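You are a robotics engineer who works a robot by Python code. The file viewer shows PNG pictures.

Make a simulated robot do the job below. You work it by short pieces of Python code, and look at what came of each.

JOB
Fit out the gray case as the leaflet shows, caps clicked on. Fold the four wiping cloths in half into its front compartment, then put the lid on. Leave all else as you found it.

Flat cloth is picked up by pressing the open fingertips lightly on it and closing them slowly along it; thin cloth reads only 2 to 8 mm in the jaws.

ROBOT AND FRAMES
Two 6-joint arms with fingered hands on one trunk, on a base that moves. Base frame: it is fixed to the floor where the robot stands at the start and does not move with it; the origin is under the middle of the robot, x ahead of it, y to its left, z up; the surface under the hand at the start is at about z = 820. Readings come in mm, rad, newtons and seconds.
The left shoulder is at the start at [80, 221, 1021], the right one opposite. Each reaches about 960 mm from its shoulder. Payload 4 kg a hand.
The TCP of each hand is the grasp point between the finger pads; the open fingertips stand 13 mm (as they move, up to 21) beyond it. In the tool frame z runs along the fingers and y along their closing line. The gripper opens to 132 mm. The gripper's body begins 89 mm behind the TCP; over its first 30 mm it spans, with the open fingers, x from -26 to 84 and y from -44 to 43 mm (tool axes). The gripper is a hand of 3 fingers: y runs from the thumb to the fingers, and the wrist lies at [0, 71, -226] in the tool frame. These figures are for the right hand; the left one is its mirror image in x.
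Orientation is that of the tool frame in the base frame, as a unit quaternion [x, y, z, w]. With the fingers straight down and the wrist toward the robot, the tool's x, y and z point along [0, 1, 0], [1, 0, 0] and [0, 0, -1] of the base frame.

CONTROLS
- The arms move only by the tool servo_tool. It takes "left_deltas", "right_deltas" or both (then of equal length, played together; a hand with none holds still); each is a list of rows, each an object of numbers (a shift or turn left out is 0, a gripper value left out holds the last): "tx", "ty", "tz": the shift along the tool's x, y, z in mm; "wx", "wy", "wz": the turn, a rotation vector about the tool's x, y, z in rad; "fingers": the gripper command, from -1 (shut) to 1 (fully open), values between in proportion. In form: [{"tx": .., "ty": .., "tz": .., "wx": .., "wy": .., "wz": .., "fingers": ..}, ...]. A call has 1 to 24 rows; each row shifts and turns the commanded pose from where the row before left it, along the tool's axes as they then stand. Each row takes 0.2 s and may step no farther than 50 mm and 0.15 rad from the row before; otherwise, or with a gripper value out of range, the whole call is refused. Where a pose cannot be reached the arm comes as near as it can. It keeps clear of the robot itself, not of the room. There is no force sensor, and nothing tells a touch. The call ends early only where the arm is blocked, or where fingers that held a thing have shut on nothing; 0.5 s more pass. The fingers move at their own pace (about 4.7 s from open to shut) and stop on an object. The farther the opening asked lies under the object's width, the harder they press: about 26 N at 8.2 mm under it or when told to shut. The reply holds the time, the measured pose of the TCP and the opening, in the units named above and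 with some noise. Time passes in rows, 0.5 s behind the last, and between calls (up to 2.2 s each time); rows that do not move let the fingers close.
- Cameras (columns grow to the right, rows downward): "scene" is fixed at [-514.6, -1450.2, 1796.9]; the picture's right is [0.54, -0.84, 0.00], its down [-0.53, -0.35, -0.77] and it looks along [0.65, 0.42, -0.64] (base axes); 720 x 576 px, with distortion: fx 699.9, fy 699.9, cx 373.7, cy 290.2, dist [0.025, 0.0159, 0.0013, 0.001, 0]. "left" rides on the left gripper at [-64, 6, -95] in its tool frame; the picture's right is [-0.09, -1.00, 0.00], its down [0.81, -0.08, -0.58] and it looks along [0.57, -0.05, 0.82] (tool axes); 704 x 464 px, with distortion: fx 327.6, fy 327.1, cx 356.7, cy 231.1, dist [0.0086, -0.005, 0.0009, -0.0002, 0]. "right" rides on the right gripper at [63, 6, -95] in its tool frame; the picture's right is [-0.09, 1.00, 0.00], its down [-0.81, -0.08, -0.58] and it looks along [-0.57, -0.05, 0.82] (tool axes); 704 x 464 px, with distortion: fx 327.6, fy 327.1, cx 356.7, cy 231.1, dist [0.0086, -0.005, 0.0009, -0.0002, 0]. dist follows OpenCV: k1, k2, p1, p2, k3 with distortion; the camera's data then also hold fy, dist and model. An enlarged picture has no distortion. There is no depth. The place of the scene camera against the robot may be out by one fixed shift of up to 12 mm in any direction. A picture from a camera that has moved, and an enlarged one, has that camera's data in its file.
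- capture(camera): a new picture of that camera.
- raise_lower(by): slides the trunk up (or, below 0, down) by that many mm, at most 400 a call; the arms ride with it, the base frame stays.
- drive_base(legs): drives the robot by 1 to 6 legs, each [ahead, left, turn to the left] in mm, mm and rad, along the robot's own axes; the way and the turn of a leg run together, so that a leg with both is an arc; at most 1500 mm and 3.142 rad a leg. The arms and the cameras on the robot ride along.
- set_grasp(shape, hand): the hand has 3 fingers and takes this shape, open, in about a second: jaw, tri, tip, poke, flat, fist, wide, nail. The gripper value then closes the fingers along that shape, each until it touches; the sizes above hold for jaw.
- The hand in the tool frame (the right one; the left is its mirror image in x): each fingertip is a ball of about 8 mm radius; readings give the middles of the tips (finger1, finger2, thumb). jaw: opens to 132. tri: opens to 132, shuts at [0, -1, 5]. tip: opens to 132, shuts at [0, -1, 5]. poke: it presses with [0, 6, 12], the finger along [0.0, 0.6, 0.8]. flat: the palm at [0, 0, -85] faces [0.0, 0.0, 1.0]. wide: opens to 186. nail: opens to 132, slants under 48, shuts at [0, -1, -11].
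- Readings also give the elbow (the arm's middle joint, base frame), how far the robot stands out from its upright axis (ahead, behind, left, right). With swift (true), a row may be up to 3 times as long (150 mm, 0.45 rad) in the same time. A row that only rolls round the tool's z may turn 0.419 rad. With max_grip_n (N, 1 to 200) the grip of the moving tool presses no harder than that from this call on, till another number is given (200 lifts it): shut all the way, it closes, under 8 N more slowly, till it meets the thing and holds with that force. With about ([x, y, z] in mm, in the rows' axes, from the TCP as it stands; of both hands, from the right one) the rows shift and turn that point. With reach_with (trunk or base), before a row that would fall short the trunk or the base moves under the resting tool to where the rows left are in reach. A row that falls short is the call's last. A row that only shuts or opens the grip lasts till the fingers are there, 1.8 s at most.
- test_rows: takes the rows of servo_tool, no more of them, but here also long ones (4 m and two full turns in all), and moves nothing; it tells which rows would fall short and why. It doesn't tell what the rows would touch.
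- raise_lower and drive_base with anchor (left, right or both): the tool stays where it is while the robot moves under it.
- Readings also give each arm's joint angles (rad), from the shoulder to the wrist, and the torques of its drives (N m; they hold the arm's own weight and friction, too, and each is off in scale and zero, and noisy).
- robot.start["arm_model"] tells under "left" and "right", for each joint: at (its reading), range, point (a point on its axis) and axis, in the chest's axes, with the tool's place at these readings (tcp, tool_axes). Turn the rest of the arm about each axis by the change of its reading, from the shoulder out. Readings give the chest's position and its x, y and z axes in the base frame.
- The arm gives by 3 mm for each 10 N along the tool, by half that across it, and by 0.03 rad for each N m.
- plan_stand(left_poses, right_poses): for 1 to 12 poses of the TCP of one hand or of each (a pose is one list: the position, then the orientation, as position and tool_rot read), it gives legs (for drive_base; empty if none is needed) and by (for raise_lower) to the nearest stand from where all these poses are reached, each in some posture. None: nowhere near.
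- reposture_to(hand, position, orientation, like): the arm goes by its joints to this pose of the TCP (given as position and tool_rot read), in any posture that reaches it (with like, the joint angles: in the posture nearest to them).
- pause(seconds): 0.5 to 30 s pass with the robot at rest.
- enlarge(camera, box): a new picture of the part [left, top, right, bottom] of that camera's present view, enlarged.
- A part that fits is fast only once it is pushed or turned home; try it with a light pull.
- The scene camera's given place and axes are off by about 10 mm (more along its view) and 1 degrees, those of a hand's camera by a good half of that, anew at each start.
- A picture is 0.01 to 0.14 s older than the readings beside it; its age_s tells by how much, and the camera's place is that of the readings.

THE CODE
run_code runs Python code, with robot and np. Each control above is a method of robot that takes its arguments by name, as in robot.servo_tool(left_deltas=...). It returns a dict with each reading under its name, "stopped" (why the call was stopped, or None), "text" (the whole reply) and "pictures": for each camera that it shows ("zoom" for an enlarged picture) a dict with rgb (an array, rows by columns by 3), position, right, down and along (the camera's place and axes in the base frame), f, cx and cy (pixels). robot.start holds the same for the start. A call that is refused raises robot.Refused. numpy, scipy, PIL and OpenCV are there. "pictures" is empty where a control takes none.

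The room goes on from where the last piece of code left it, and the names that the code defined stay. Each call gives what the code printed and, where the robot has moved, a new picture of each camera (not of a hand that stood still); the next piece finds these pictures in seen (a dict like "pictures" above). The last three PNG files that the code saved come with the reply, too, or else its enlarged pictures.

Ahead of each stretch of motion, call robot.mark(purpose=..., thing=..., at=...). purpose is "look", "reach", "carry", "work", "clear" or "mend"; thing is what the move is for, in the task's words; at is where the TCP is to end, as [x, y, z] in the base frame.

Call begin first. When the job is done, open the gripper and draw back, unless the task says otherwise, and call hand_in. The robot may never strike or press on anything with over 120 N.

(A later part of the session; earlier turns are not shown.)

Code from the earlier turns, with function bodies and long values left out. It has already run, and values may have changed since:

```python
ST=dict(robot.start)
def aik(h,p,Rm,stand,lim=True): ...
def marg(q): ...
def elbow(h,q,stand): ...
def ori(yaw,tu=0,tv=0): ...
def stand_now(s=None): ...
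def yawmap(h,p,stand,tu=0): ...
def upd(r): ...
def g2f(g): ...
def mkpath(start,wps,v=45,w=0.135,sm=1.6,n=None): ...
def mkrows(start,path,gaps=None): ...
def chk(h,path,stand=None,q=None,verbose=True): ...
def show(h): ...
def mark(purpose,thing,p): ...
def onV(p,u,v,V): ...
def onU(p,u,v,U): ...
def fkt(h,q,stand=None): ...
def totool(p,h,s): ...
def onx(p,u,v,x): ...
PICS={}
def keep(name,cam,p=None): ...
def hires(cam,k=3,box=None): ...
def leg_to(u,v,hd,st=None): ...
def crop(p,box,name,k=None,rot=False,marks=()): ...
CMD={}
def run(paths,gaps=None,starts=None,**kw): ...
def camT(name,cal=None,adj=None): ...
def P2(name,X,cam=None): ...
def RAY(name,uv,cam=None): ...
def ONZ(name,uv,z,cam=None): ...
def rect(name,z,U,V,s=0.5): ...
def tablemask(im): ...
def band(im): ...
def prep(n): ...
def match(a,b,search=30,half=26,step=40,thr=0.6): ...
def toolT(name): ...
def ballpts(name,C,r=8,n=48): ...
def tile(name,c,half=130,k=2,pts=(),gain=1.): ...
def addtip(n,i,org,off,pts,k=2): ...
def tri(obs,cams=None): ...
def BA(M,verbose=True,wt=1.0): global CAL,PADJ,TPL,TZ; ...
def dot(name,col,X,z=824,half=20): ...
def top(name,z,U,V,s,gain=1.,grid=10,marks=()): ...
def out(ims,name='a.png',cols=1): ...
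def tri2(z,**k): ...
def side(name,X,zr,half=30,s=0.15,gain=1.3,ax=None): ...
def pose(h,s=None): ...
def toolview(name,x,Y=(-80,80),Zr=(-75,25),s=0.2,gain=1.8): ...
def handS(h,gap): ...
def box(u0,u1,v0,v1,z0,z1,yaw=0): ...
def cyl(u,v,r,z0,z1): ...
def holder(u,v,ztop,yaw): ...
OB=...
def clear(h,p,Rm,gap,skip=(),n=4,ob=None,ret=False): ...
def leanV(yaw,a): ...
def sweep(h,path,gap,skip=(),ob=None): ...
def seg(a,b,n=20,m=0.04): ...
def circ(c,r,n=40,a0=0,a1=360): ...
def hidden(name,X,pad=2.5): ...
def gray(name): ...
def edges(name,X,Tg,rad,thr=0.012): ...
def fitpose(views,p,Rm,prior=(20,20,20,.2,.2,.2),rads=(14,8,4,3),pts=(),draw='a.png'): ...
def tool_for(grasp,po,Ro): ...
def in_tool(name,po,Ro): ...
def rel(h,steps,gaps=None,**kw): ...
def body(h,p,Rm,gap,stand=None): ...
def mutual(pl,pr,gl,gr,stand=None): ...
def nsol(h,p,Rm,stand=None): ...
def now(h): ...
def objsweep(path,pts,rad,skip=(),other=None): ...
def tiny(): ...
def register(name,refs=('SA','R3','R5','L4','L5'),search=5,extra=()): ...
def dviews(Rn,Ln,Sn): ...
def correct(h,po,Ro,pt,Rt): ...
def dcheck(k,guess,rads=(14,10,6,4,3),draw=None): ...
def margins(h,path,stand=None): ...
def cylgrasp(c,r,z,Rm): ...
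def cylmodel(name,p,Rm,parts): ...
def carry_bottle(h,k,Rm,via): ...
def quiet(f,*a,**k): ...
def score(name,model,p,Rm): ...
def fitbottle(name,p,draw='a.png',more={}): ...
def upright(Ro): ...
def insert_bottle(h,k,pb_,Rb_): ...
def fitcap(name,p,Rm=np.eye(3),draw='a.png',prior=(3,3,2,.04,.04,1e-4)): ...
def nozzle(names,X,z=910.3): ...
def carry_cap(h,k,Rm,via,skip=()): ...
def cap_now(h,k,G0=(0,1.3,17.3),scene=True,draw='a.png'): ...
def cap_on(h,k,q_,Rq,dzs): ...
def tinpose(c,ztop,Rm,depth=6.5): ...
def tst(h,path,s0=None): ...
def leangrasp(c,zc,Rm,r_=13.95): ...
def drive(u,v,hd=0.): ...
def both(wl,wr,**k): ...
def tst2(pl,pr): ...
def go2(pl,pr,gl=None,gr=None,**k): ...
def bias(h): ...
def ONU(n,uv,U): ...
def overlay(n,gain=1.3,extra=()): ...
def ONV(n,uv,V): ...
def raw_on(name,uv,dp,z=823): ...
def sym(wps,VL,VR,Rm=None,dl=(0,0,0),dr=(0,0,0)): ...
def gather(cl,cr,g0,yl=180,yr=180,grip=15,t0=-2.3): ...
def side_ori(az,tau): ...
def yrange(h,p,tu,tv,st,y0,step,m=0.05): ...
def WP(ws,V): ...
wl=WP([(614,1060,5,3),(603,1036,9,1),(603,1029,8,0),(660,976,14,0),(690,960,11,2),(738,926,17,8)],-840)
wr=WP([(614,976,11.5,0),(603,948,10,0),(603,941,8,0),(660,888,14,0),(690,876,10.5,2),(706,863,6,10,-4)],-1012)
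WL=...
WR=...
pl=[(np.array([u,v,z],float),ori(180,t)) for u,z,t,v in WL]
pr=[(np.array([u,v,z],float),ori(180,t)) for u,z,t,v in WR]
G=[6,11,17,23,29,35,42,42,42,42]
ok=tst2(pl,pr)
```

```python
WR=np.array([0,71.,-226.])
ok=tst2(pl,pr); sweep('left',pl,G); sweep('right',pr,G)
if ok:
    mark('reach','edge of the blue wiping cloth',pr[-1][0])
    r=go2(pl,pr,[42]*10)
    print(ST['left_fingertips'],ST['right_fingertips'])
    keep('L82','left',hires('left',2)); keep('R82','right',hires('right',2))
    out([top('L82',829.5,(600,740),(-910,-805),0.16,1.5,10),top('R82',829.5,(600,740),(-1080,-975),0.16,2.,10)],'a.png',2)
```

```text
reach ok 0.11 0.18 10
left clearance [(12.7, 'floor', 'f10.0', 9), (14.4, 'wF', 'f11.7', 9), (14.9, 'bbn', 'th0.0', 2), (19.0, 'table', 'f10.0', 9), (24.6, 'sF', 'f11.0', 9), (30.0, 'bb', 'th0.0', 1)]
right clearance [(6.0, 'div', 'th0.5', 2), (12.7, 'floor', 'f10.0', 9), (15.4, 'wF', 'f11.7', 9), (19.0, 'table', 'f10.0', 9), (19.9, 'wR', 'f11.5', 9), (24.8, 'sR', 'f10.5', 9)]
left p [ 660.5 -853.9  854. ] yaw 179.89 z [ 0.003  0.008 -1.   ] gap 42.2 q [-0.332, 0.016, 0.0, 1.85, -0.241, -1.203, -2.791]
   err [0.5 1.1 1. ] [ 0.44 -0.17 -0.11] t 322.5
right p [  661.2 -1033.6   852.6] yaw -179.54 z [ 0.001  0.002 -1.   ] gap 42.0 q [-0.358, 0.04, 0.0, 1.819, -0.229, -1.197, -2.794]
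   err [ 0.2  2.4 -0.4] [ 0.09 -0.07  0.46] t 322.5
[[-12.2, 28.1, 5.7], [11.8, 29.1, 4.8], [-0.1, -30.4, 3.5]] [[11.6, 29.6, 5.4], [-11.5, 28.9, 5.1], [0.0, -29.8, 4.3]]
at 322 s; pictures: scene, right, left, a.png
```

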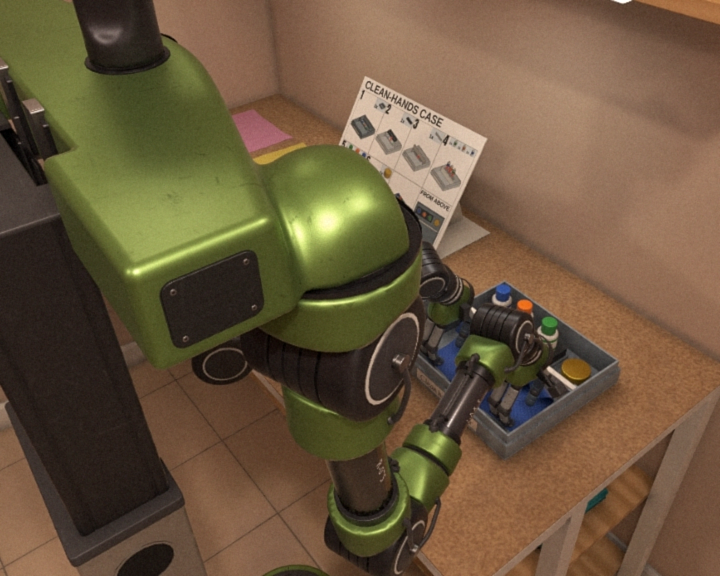

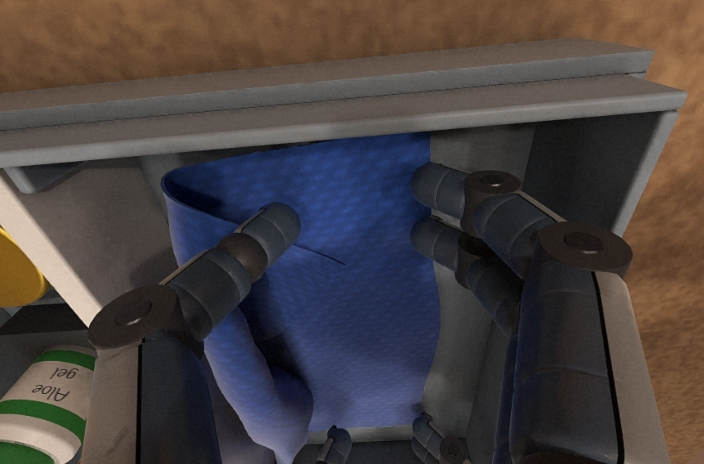

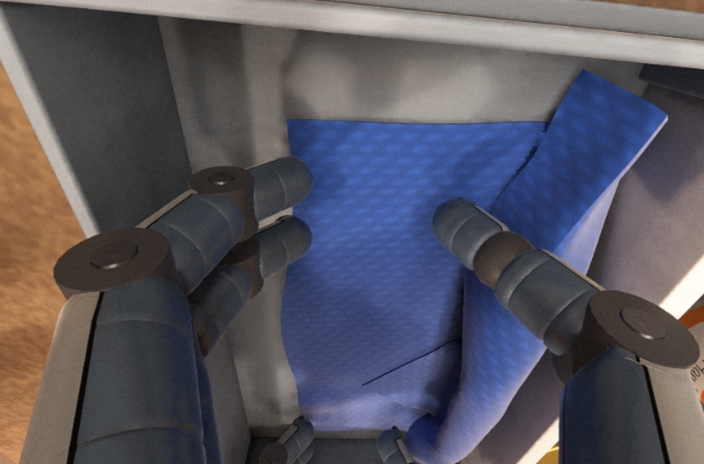

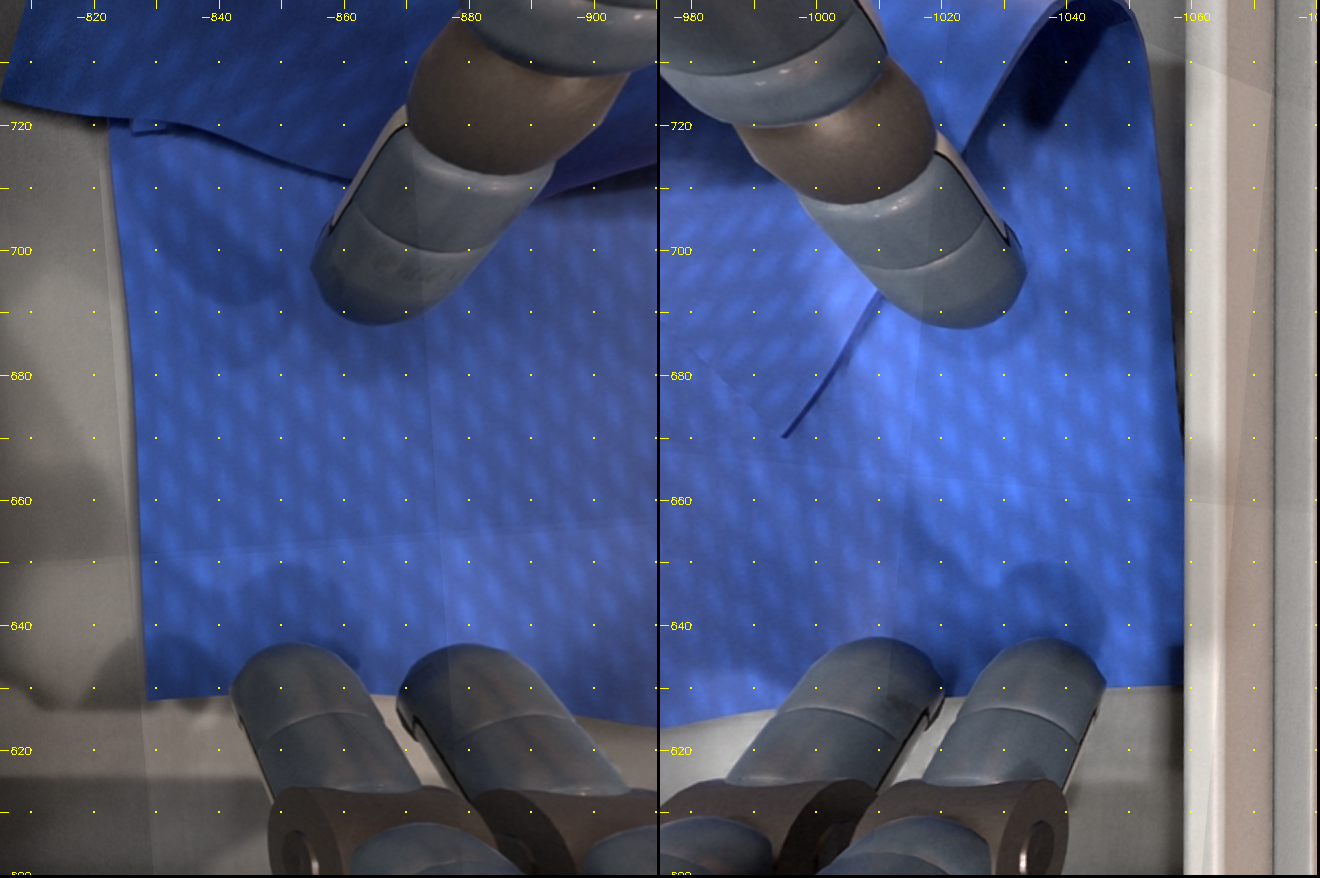

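```python
cl=np.array([663,-855,837.1]); cr=np.array([664,-1036,838.6]); Rl=ori(180,-1.0); Rr=ori(180,-0.45)
zs=[8,3.5,0]+[0]*8
pl=[(cl+[0,0,z],Rl) for z in zs]; pr=[(cr+[0,0,z],Rr) for z in zs]
G=[42,42,42,38.5,38.5,35,35,31.5,31.5,28,24.5]
r=go2(pl,pr,G,max_grip_n=20)
print(ST['left_fingertips'],ST['right_fingertips'])
keep('L83','left',hires('left',3,(230,70,500,320))); keep('R83','right',hires('right',3,(230,70,500,320)))
out([np.clip(PICS['L83']['pic']['rgb']*1.5,0,255).astype(np.uint8),np.clip(PICS['R83']['pic']['rgb']*2.,0,255).astype(np.uint8)],'a.png',2)
```

```text
left p [ 663.7 -854.2  840.7] yaw 179.79 z [-0.01   0.003 -1.   ] gap 19.2 q [-0.325, 0.03, 0.0, 1.798, -0.232, -1.178, -2.791]
   err [0.7 0.8 3.6] [ 0.14 -0.4  -0.21] t 327.4
right p [  664.5 -1033.7   840.6] yaw -179.54 z [-0.006  0.009 -1.   ] gap 16.8 q [-0.349, 0.049, 0.0, 1.775, -0.22, -1.164, -2.793]
   err [0.5 2.3 2. ] [ 0.52 -0.11  0.46] t 327.4
[[-12.3, 14.9, 4.0], [11.2, 13.9, 4.1], [0.2, -14.7, 1.1]] [[12.4, 13.4, 2.8], [-12.2, 11.5, 2.8], [0.5, -12.4, 2.1]]
at 327 s; pictures: scene, right, left, a.png
```

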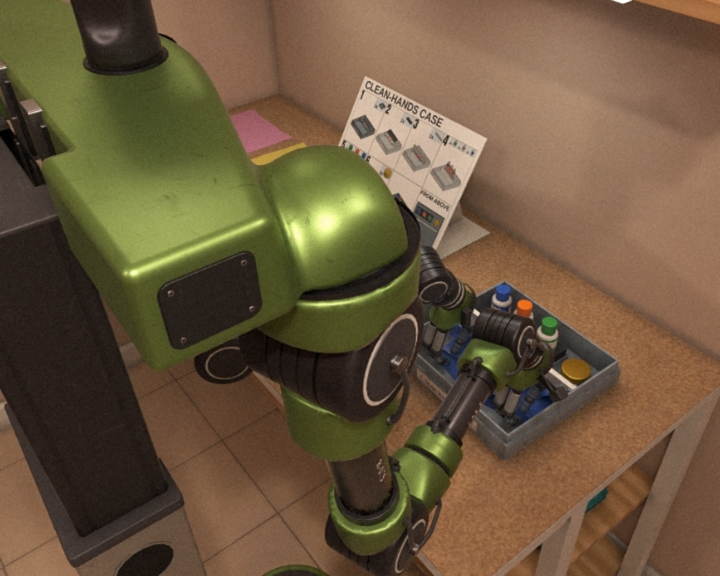

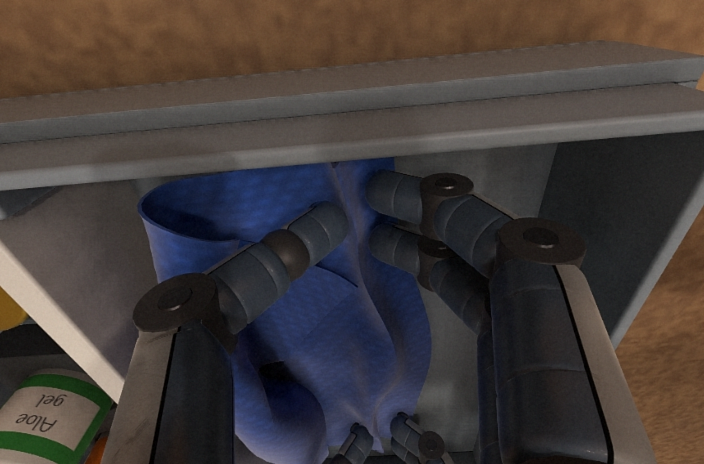

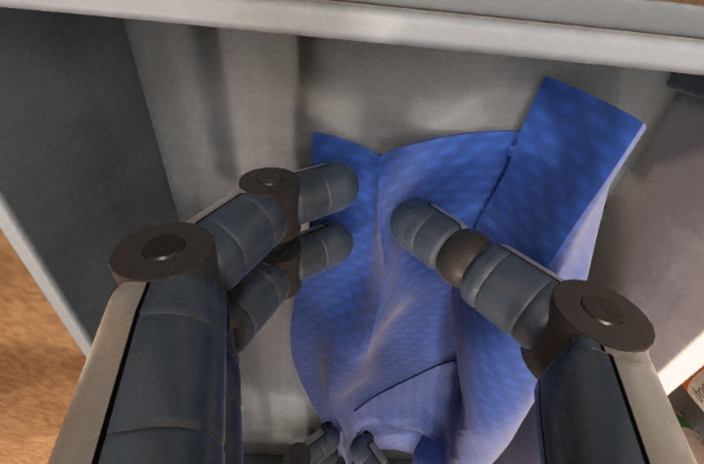

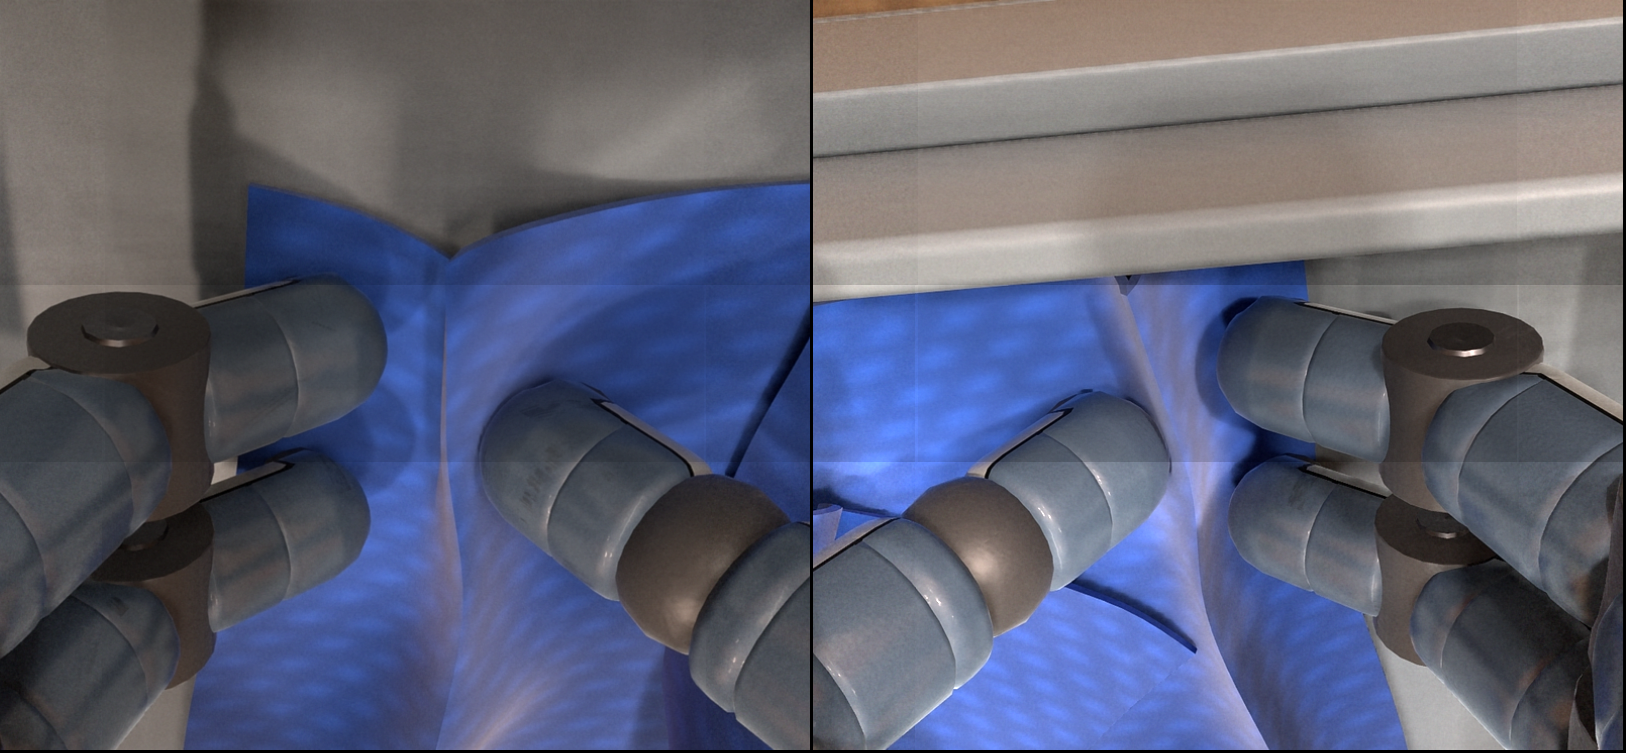

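```python
pl=[(cl+[0,0,z],Rl) for z in (0.5,1,1.5)]; pr=[(cr+[0,0,z],Rr) for z in (0.3,0.6,1.)]
r=go2(pl,pr,[0,0,0],max_grip_n=15)
print(ST['left_fingertips'],ST['right_fingertips'])
wl=WP([(663,862,7,0,-6),(658,960,20,0,-2),(628,1058,20,3)],-848); wr=WP([(664,862,7,0,-7),(658,960,20,0,-3),(628,1058,20,3)],-1027.5)
pl,pr=both(wl,wr)
if not r.get('stopped') and tst2(pl,pr):
    mark('work','fold blue wiping cloth into the front compartment',pr[-1][0])
    r=go2(pl,pr,None)
    print(ST['left_fingertips'],ST['right_fingertips'])
    keep('L84','left',hires('left',2)); keep('R84','right',hires('right',2)); keep('S84','scene',hires('scene',5,(400,250,570,440)))
    out([np.clip(PICS['S84']['pic']['rgb']*1.6,0,255).astype(np.uint8)],'a.png')
```

```text
left p [ 663.4 -854.5  840.5] yaw 179.79 z [-0.013  0.006 -1.   ] gap 7.9 q [-0.326, 0.026, 0.0, 1.801, -0.234, -1.178, -2.789]
   err [0.4 0.5 1.9] [ 0.37 -0.28 -0.21] t 328.7
right p [  664.  -1033.7   840.2] yaw -179.54 z [-0.006  0.009 -1.   ] gap 9.8 q [-0.349, 0.045, 0.0, 1.777, -0.22, -1.166, -2.793]
   err [0.  2.3 0.6] [ 0.52 -0.11  0.46] t 328.7
[[-12.0, 7.3, 2.9], [11.5, 6.9, 3.2], [-0.2, -6.8, 1.1]] [[11.8, 7.9, 3.1], [-12.8, 8.5, 3.2], [-0.1, -6.4, 1.1]]
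reach ok 0.08 0.11 15
left p [ 627.9 -848.4 1058.8] yaw 179.79 z [ 0.052  0.005 -0.999] gap 7.9 q [-0.358, 0.18, 0.0, 2.323, -0.257, -1.778, -2.923]
   err [-0.1 -0.4  0.8] [ 0.27  0.   -0.2 ] t 332.4
right p [  628.4 -1026.6  1057. ] yaw -179.55 z [ 0.052  0.008 -0.999] gap 8.3 q [-0.415, 0.204, 0.0, 2.281, -0.265, -1.765, -2.896]
   err [ 0.4  0.9 -1. ] [0.41 0.03 0.47] t 332.4
[[-12.0, 7.3, 2.9], [11.5, 6.9, 3.2], [0.0, -6.3, -0.4]] [[11.8, 7.9, 3.1], [-11.8, 6.7, 2.5], [-0.1, -6.4, 1.1]]
at 334 s; pictures: scene, right, left, a.png
```

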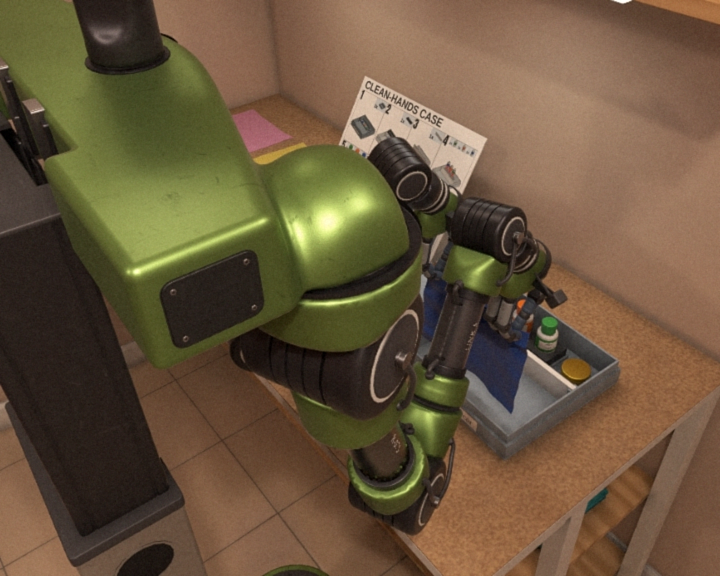

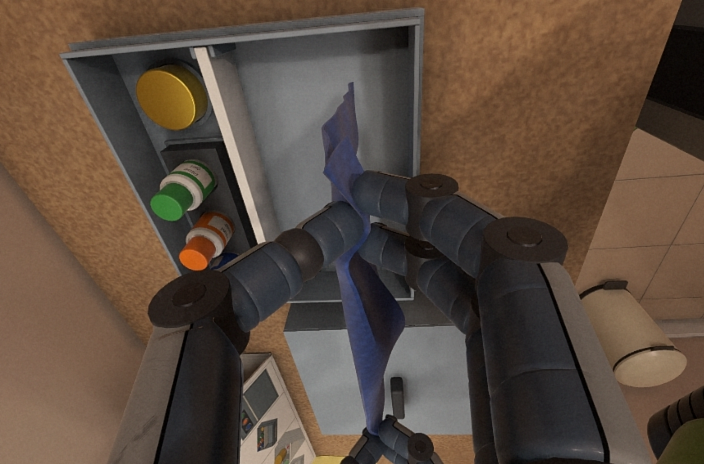

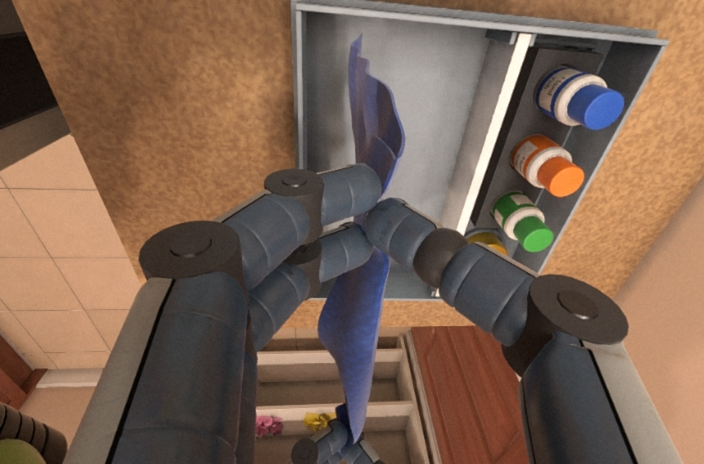

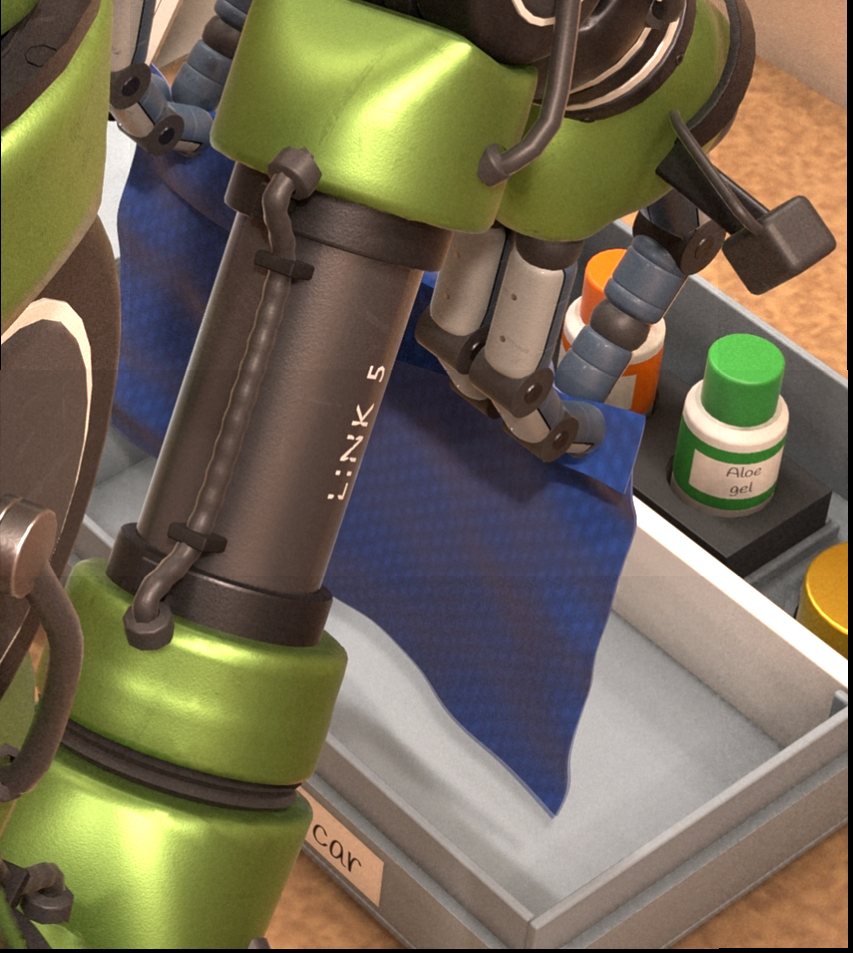

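```python
print('bottom right',tri([('S84',(555,817)),('R84',(704,163))]))
print('bottom left',[ONZ('L84',np.array([721,68.]),z).round(0).tolist() for z in (845,855,865)])
for uv in [(630,492),(645,415),(440,690),(380,625),(330,595),(160,455),(400,360)]: print(uv,[ONU('S84',uv,u).round(0).tolist() for u in (615,625,635)])
crop(PICS['L84']['pic'],(620,40,900,920),'a.png',1.1); crop(PICS['R84']['pic'],(600,140,880,920),'b.png',1.2)
```

```text
bottom right (array([  640.248, -1038.304,   857.382]), [array([-0.233,  0.416,  0.06 ]), array([ 0.035, -0.062, -0.009])])
bottom left [[635.0, -811.0, 845.0], [635.0, -810.0, 855.0], [634.0, -809.0, 865.0]]
(630, 492) [[615.0, -1066.0, 1052.0], [625.0, -1059.0, 1040.0], [635.0, -1051.0, 1028.0]]
(645, 415) [[615.0, -1067.0, 1085.0], [625.0, -1059.0, 1073.0], [635.0, -1052.0, 1062.0]]
(440, 690) [[615.0, -1003.0, 908.0], [625.0, -994.0, 893.0], [635.0, -985.0, 879.0]]
(380, 625) [[615.0, -973.0, 914.0], [625.0, -963.0, 900.0], [635.0, -954.0, 885.0]]
(330, 595) [[615.0, -948.0, 908.0], [625.0, -938.0, 894.0], [635.0, -929.0, 879.0]]
(160, 455) [[615.0, -857.0, 906.0], [625.0, -846.0, 891.0], [635.0, -835.0, 877.0]]
(400, 360) [[615.0, -969.0, 1035.0], [625.0, -960.0, 1022.0], [635.0, -950.0, 1010.0]]
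at 334 s; pictures: a.png, b.png
```

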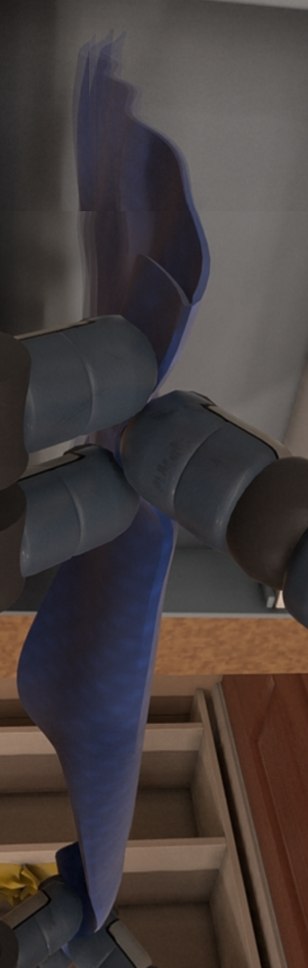

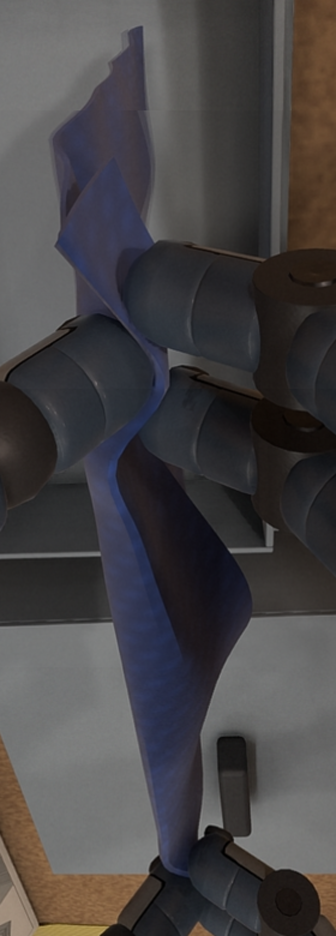

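```python
def slay(e,z0,Lh,VL,VR,dzl=0,dzr=0,fold=115,hem=30):
    """e: wanted edge U; z0: surface height; Lh: TCP to bottom edge"""
    u0=e-9; zt=z0+Lh
    def ws(dz,k): return [(u0+3,zt+8+dz,12,0),(u0,zt+2+dz,7,0),(u0+10,zt-8+dz,9,0),(u0+fold,zt-fold+dz,14,0),(u0+fold-6,zt-fold-8+dz*0.8,7,-2),(e+hem-2,z0+26,12,-18)]
    return both(WP(ws(dzl,0),VL),WP(ws(dzr,0),VR))
pl,pr=slay(610,828.5,200,-848.5,-1028,dzl=-6,dzr=3)
for a,b in zip(pl,pr): print(a[0].round(0),b[0].round(0))
ok=tst2(pl,pr); sweep('left',pl,8); sweep('right',pr,8)
```

```text
[ 626. -848. 1055.] [  625. -1028.  1056.]
[ 619. -848. 1048.] [  617. -1028.  1050.]
[ 611. -848. 1039.] [  608. -1028.  1042.]
[ 605. -848. 1031.] [  603. -1028.  1036.]
[ 603. -848. 1024.] [  605. -1028.  1030.]
[ 608. -848. 1018.] [  612. -1028.  1023.]
[ 616. -848. 1010.] [  621. -1028.  1014.]
[ 625. -848. 1000.] [  630. -1028.  1004.]
[ 634. -848.  991.] [  640. -1028.   994.]
[ 644. -848.  981.] [  649. -1028.   985.]
[ 654. -848.  971.] [  659. -1028.   975.]
[ 663. -848.  961.] [  668. -1028.   965.]
[ 673. -848.  952.] [  678. -1028.   955.]
[ 682. -848.  942.] [  687. -1028.   946.]
[ 692. -848.  932.] [  697. -1028.   936.]
[ 701. -848.  922.] [  707. -1028.   926.]
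[ 710. -848.  913.] [  713. -1028.   917.]
[ 713. -848.  905.] [  712. -1028.   911.]
[ 708. -848.  900.] [  705. -1028.   904.]
[ 699. -848.  894.] [  696. -1028.   898.]
[ 689. -848.  887.] [  687. -1028.   891.]
[ 679. -848.  881.] [  677. -1028.   884.]
[ 669. -848.  875.] [  668. -1028.   877.]
[ 659. -848.  868.] [  658. -1028.   870.]
[ 650. -848.  862.] [  649. -1028.   863.]
[ 641. -848.  856.] [  641. -1028.   857.]
[ 638. -848.  854.] [  638. -1028.   854.]
Traceback (most recent call last):
  File "code161", line 8, in <module>
    ok=tst2(pl,pr); sweep('left',pl,8); sweep('right',pr,8)
  File "code94", line 6, in tst2
    t=robot.test_rows(left_deltas=mkrows(CMD['left'],pl),right_deltas=mkrows(CMD['right'],pr))['text']
      ~~~~~~~~~~~~~~~^^^^^^^^^^^^^^^^^^^^^^^^^^^^^^^^^^^^^^^^^^^^^^^^^^^^^^^^^^^^^^^^^^^^^^^^^
Refused: the rows must be a list of 1 to 24 entries
at 334 s; pictures: none, as the robot has not moved
```

```python
def tst2(pl,pr):
    k=max(1,int(np.ceil(len(pl)/24))); a=pl[::-1][::k][::-1]; b=pr[::-1][::k][::-1]
    t=robot.test_rows(left_deltas=mkrows(CMD['left'],a),right_deltas=mkrows(CMD['right'],b))['text']
    ok='would fall short' not in t; print('reach ok' if ok else t[:400],margins('left',pl),margins('right',pr),len(pl)); return ok
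def slay1(e,z0,Lh,VL,VR,dzl=0,dzr=0,fold=115):
    u0=e-9; zt=z0+Lh
    def ws(dz): return [(u0+2,zt+6+dz*0.7,12,0),(u0+10,zt-8+dz,9,0),(u0+fold,zt-fold+dz,14,0)]
    return both(WP(ws(dzl),VL),WP(ws(dzr),VR))
def look(i,z=830,gain=1.4):
    keep('L%d'%i,'left',hires('left',2)); keep('R%d'%i,'right',hires('right',2)); keep('S%d'%i,'scene',hires('scene',6,(410,290,560,440)))
    out([np.clip(PICS['S%d'%i]['pic']['rgb']*1.5,0,255).astype(np.uint8)],'a.png')
    out([top(n,z,(575,760),(-1090,-785),0.33,gain,10) for n in ('L%d'%i,'R%d'%i)],'c.png',1)
pl,pr=slay1(610,828.5,200,-848.5,-1028,dzl=-6,dzr=3)
ok=tst2(pl,pr); sweep('left',pl,8); sweep('right',pr,8)
if ok:
    r=go2(pl,pr,None); look(85)
```

```text
reach ok 0.09 0.11 18
left clearance [(22.9, 'div', 'th0.0', 17), (36.1, 'wL', 'f20.0', 17), (39.4, 'bbn', 'th1.7', 17), (47.7, 'bb', 'th1.0', 17), (52.8, 'sL', 'f20.0', 17), (55.6, 'obn', 'th1.8', 17)]
right clearance [(30.6, 'div', 'th0.0', 17), (40.0, 'wR', 'f10.0', 17), (58.6, 'sR', 'f10.0', 17), (67.9, 'tin', 'th0.0', 17), (72.8, 'gbn', 'th1.5', 17), (76.2, 'floor', 'f10.0', 17)]
left p [ 716.7 -848.4  908.2] yaw 179.79 z [ 0.002  0.003 -1.   ] gap 7.9 q [-0.274, 0.183, 0.0, 1.808, -0.19, -1.316, -2.876]
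   err [0.7 0.1 0.7] [ 0.19 -0.13 -0.21] t 339.1
right p [  716.2 -1025.6   916.3] yaw -179.54 z [ 0.     0.007 -1.   ] gap 8.3 q [-0.332, 0.22, 0.0, 1.785, -0.199, -1.332, -2.85]
   err [ 0.2  2.4 -0.2] [ 0.41 -0.01  0.46] t 339.1
at 340 s; pictures: scene, right, left, a.png, c.png
```

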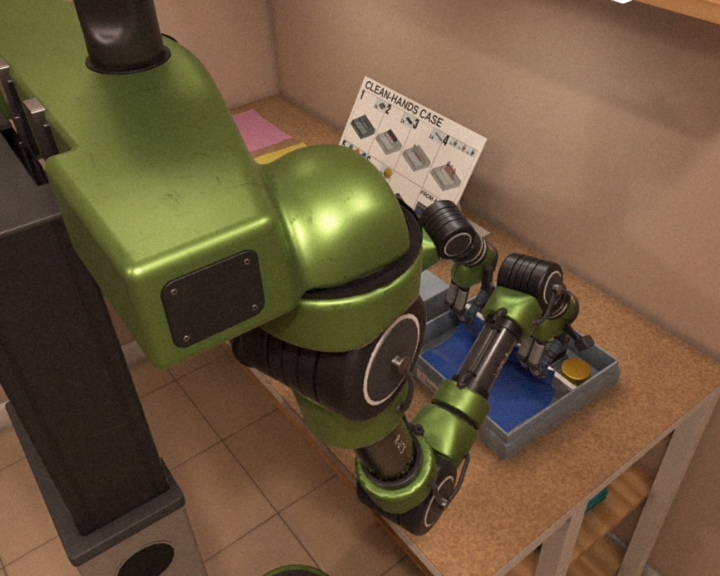

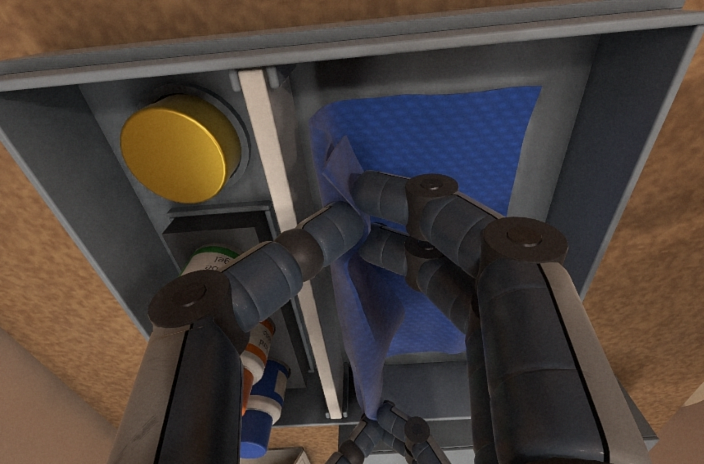

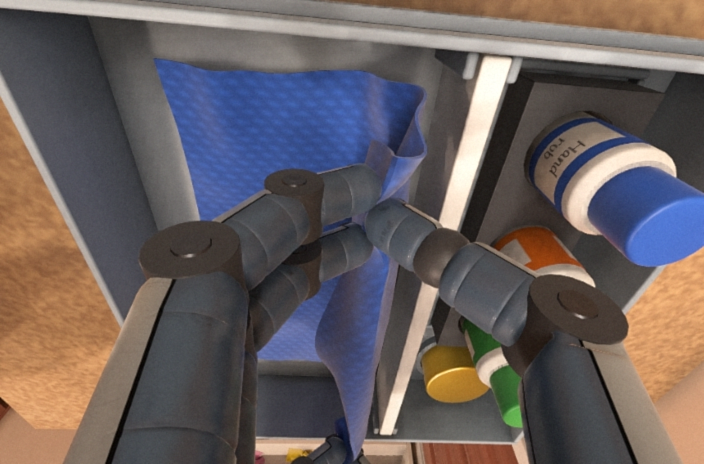

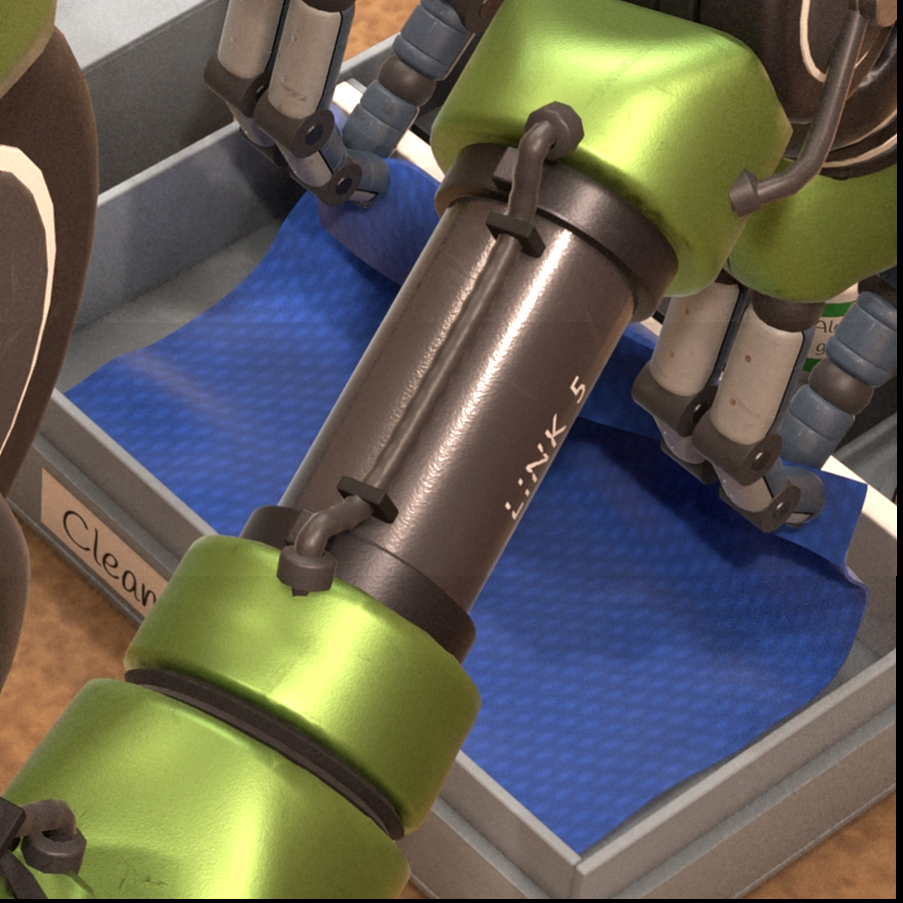

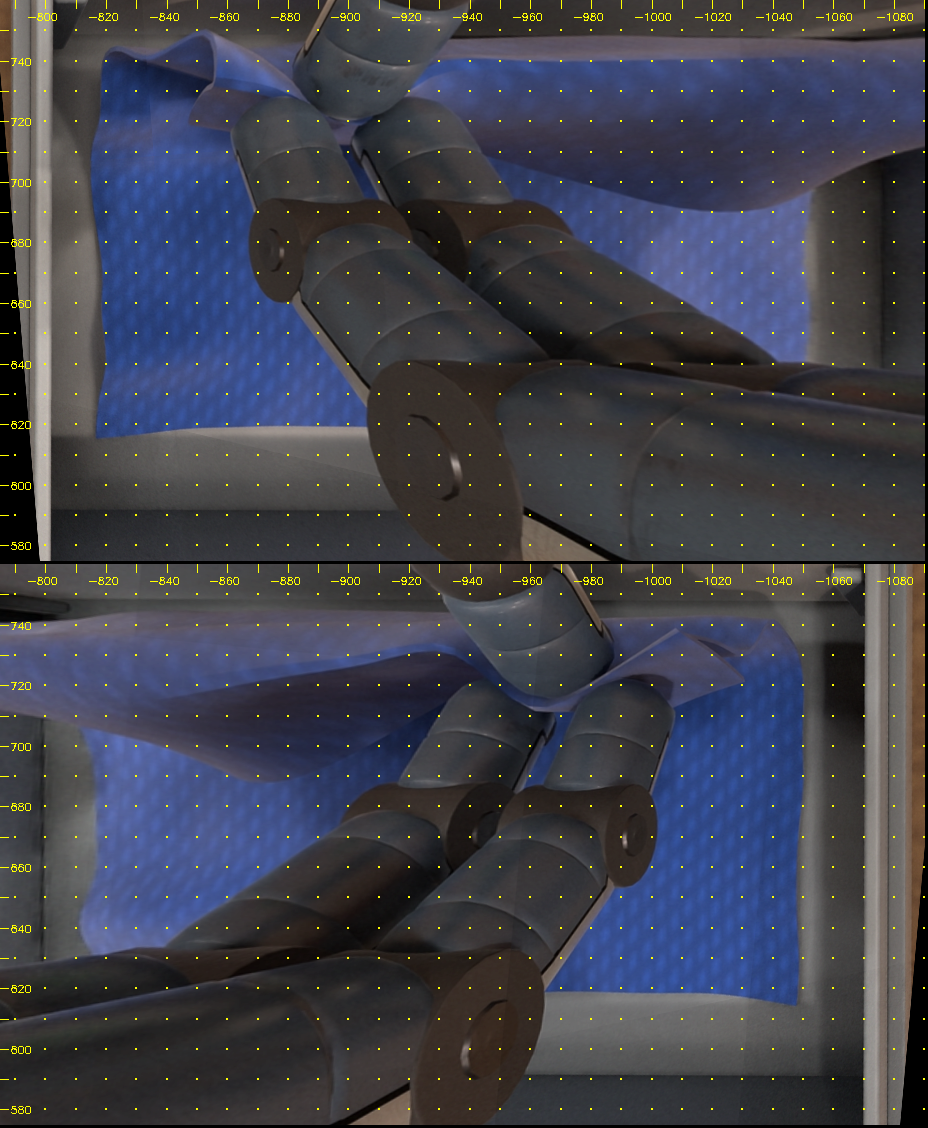

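```python
import inspect
print(pose('left'),pose('right'))
print(CMD)
```

```text
(array([ 716.702, -848.396,  908.171]), array([[-0.004, -1.   ,  0.002],
       [-1.   ,  0.004,  0.003],
       [-0.003, -0.002, -1.   ]])) (array([  716.237, -1025.638,   916.304]), array([[ 0.008, -1.   ,  0.   ],
       [-1.   , -0.008,  0.007],
       [-0.007, -0.   , -1.   ]]))
{'left': (array([ 716. , -848.5,  907.5]), array([[-0., -1.,  0.],
       [-1.,  0.,  0.],
       [-0.,  0., -1.]])), 'right': (array([  716. , -1028. ,   916.5]), array([[-0., -1.,  0.],
       [-1.,  0.,  0.],
       [-0.,  0., -1.]]))}
at 340 s; pictures: none, as the robot has not moved
```

```python
look(86)
out([PICS['L86']['pic']['rgb'],PICS['R86']['pic']['rgb']],'b.png',1)
print(OB)
```

```text
{'table': <function box.<locals>.f at 0x7fa80e7ab7e0>, 'wF': <function box.<locals>.f at 0x7fa80e7ab380>, 'wB': <function box.<locals>.f at 0x7fa80e7ab920>, 'wL': <function box.<locals>.f at 0x7fa80e7ab600>, 'wR': <function box.<locals>.f at 0x7fa80e7ab2e0>, 'sR': <function box.<locals>.f at 0x7fa80e7abc40>, 'sF': <function box.<locals>.f at 0x7fa80e7ab420>, 'sL': <function box.<locals>.f at 0x7fa80e7aafc0>, 'floor': <function box.<locals>.f at 0x7fa80e7ab560>, 'holder': <function holder.<locals>.f at 0x7fa80e86a160>, 'lid': <function box.<locals>.f at 0x7fa80e869940>, 'div': <function box.<locals>.f at 0x7fa80e86a3e0>, 'handle': <function box.<locals>.f at 0x7fa80e869800>, 'gb': <function cyl.<locals>.f at 0x7fa80ebe6a20>, 'gbn': <function cyl.<locals>.f at 0x7fa80e7c6700>, 'ob': <function cyl.<locals>.f at 0x7fa80e7ab4c0>, 'obn': <function cyl.<locals>.f at 0x7fa80e7c71a0>, 'bb': <function cyl.<locals>.f at 0x7fa80e7aac00>, 'bbn': <function cyl.<locals>.f at 0x7fa80e86b740>, 'tin': <function cyl.<locals>.f at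 0x7fa80e6a9da0>}
at 340 s; pictures: a.png, c.png, b.png
```

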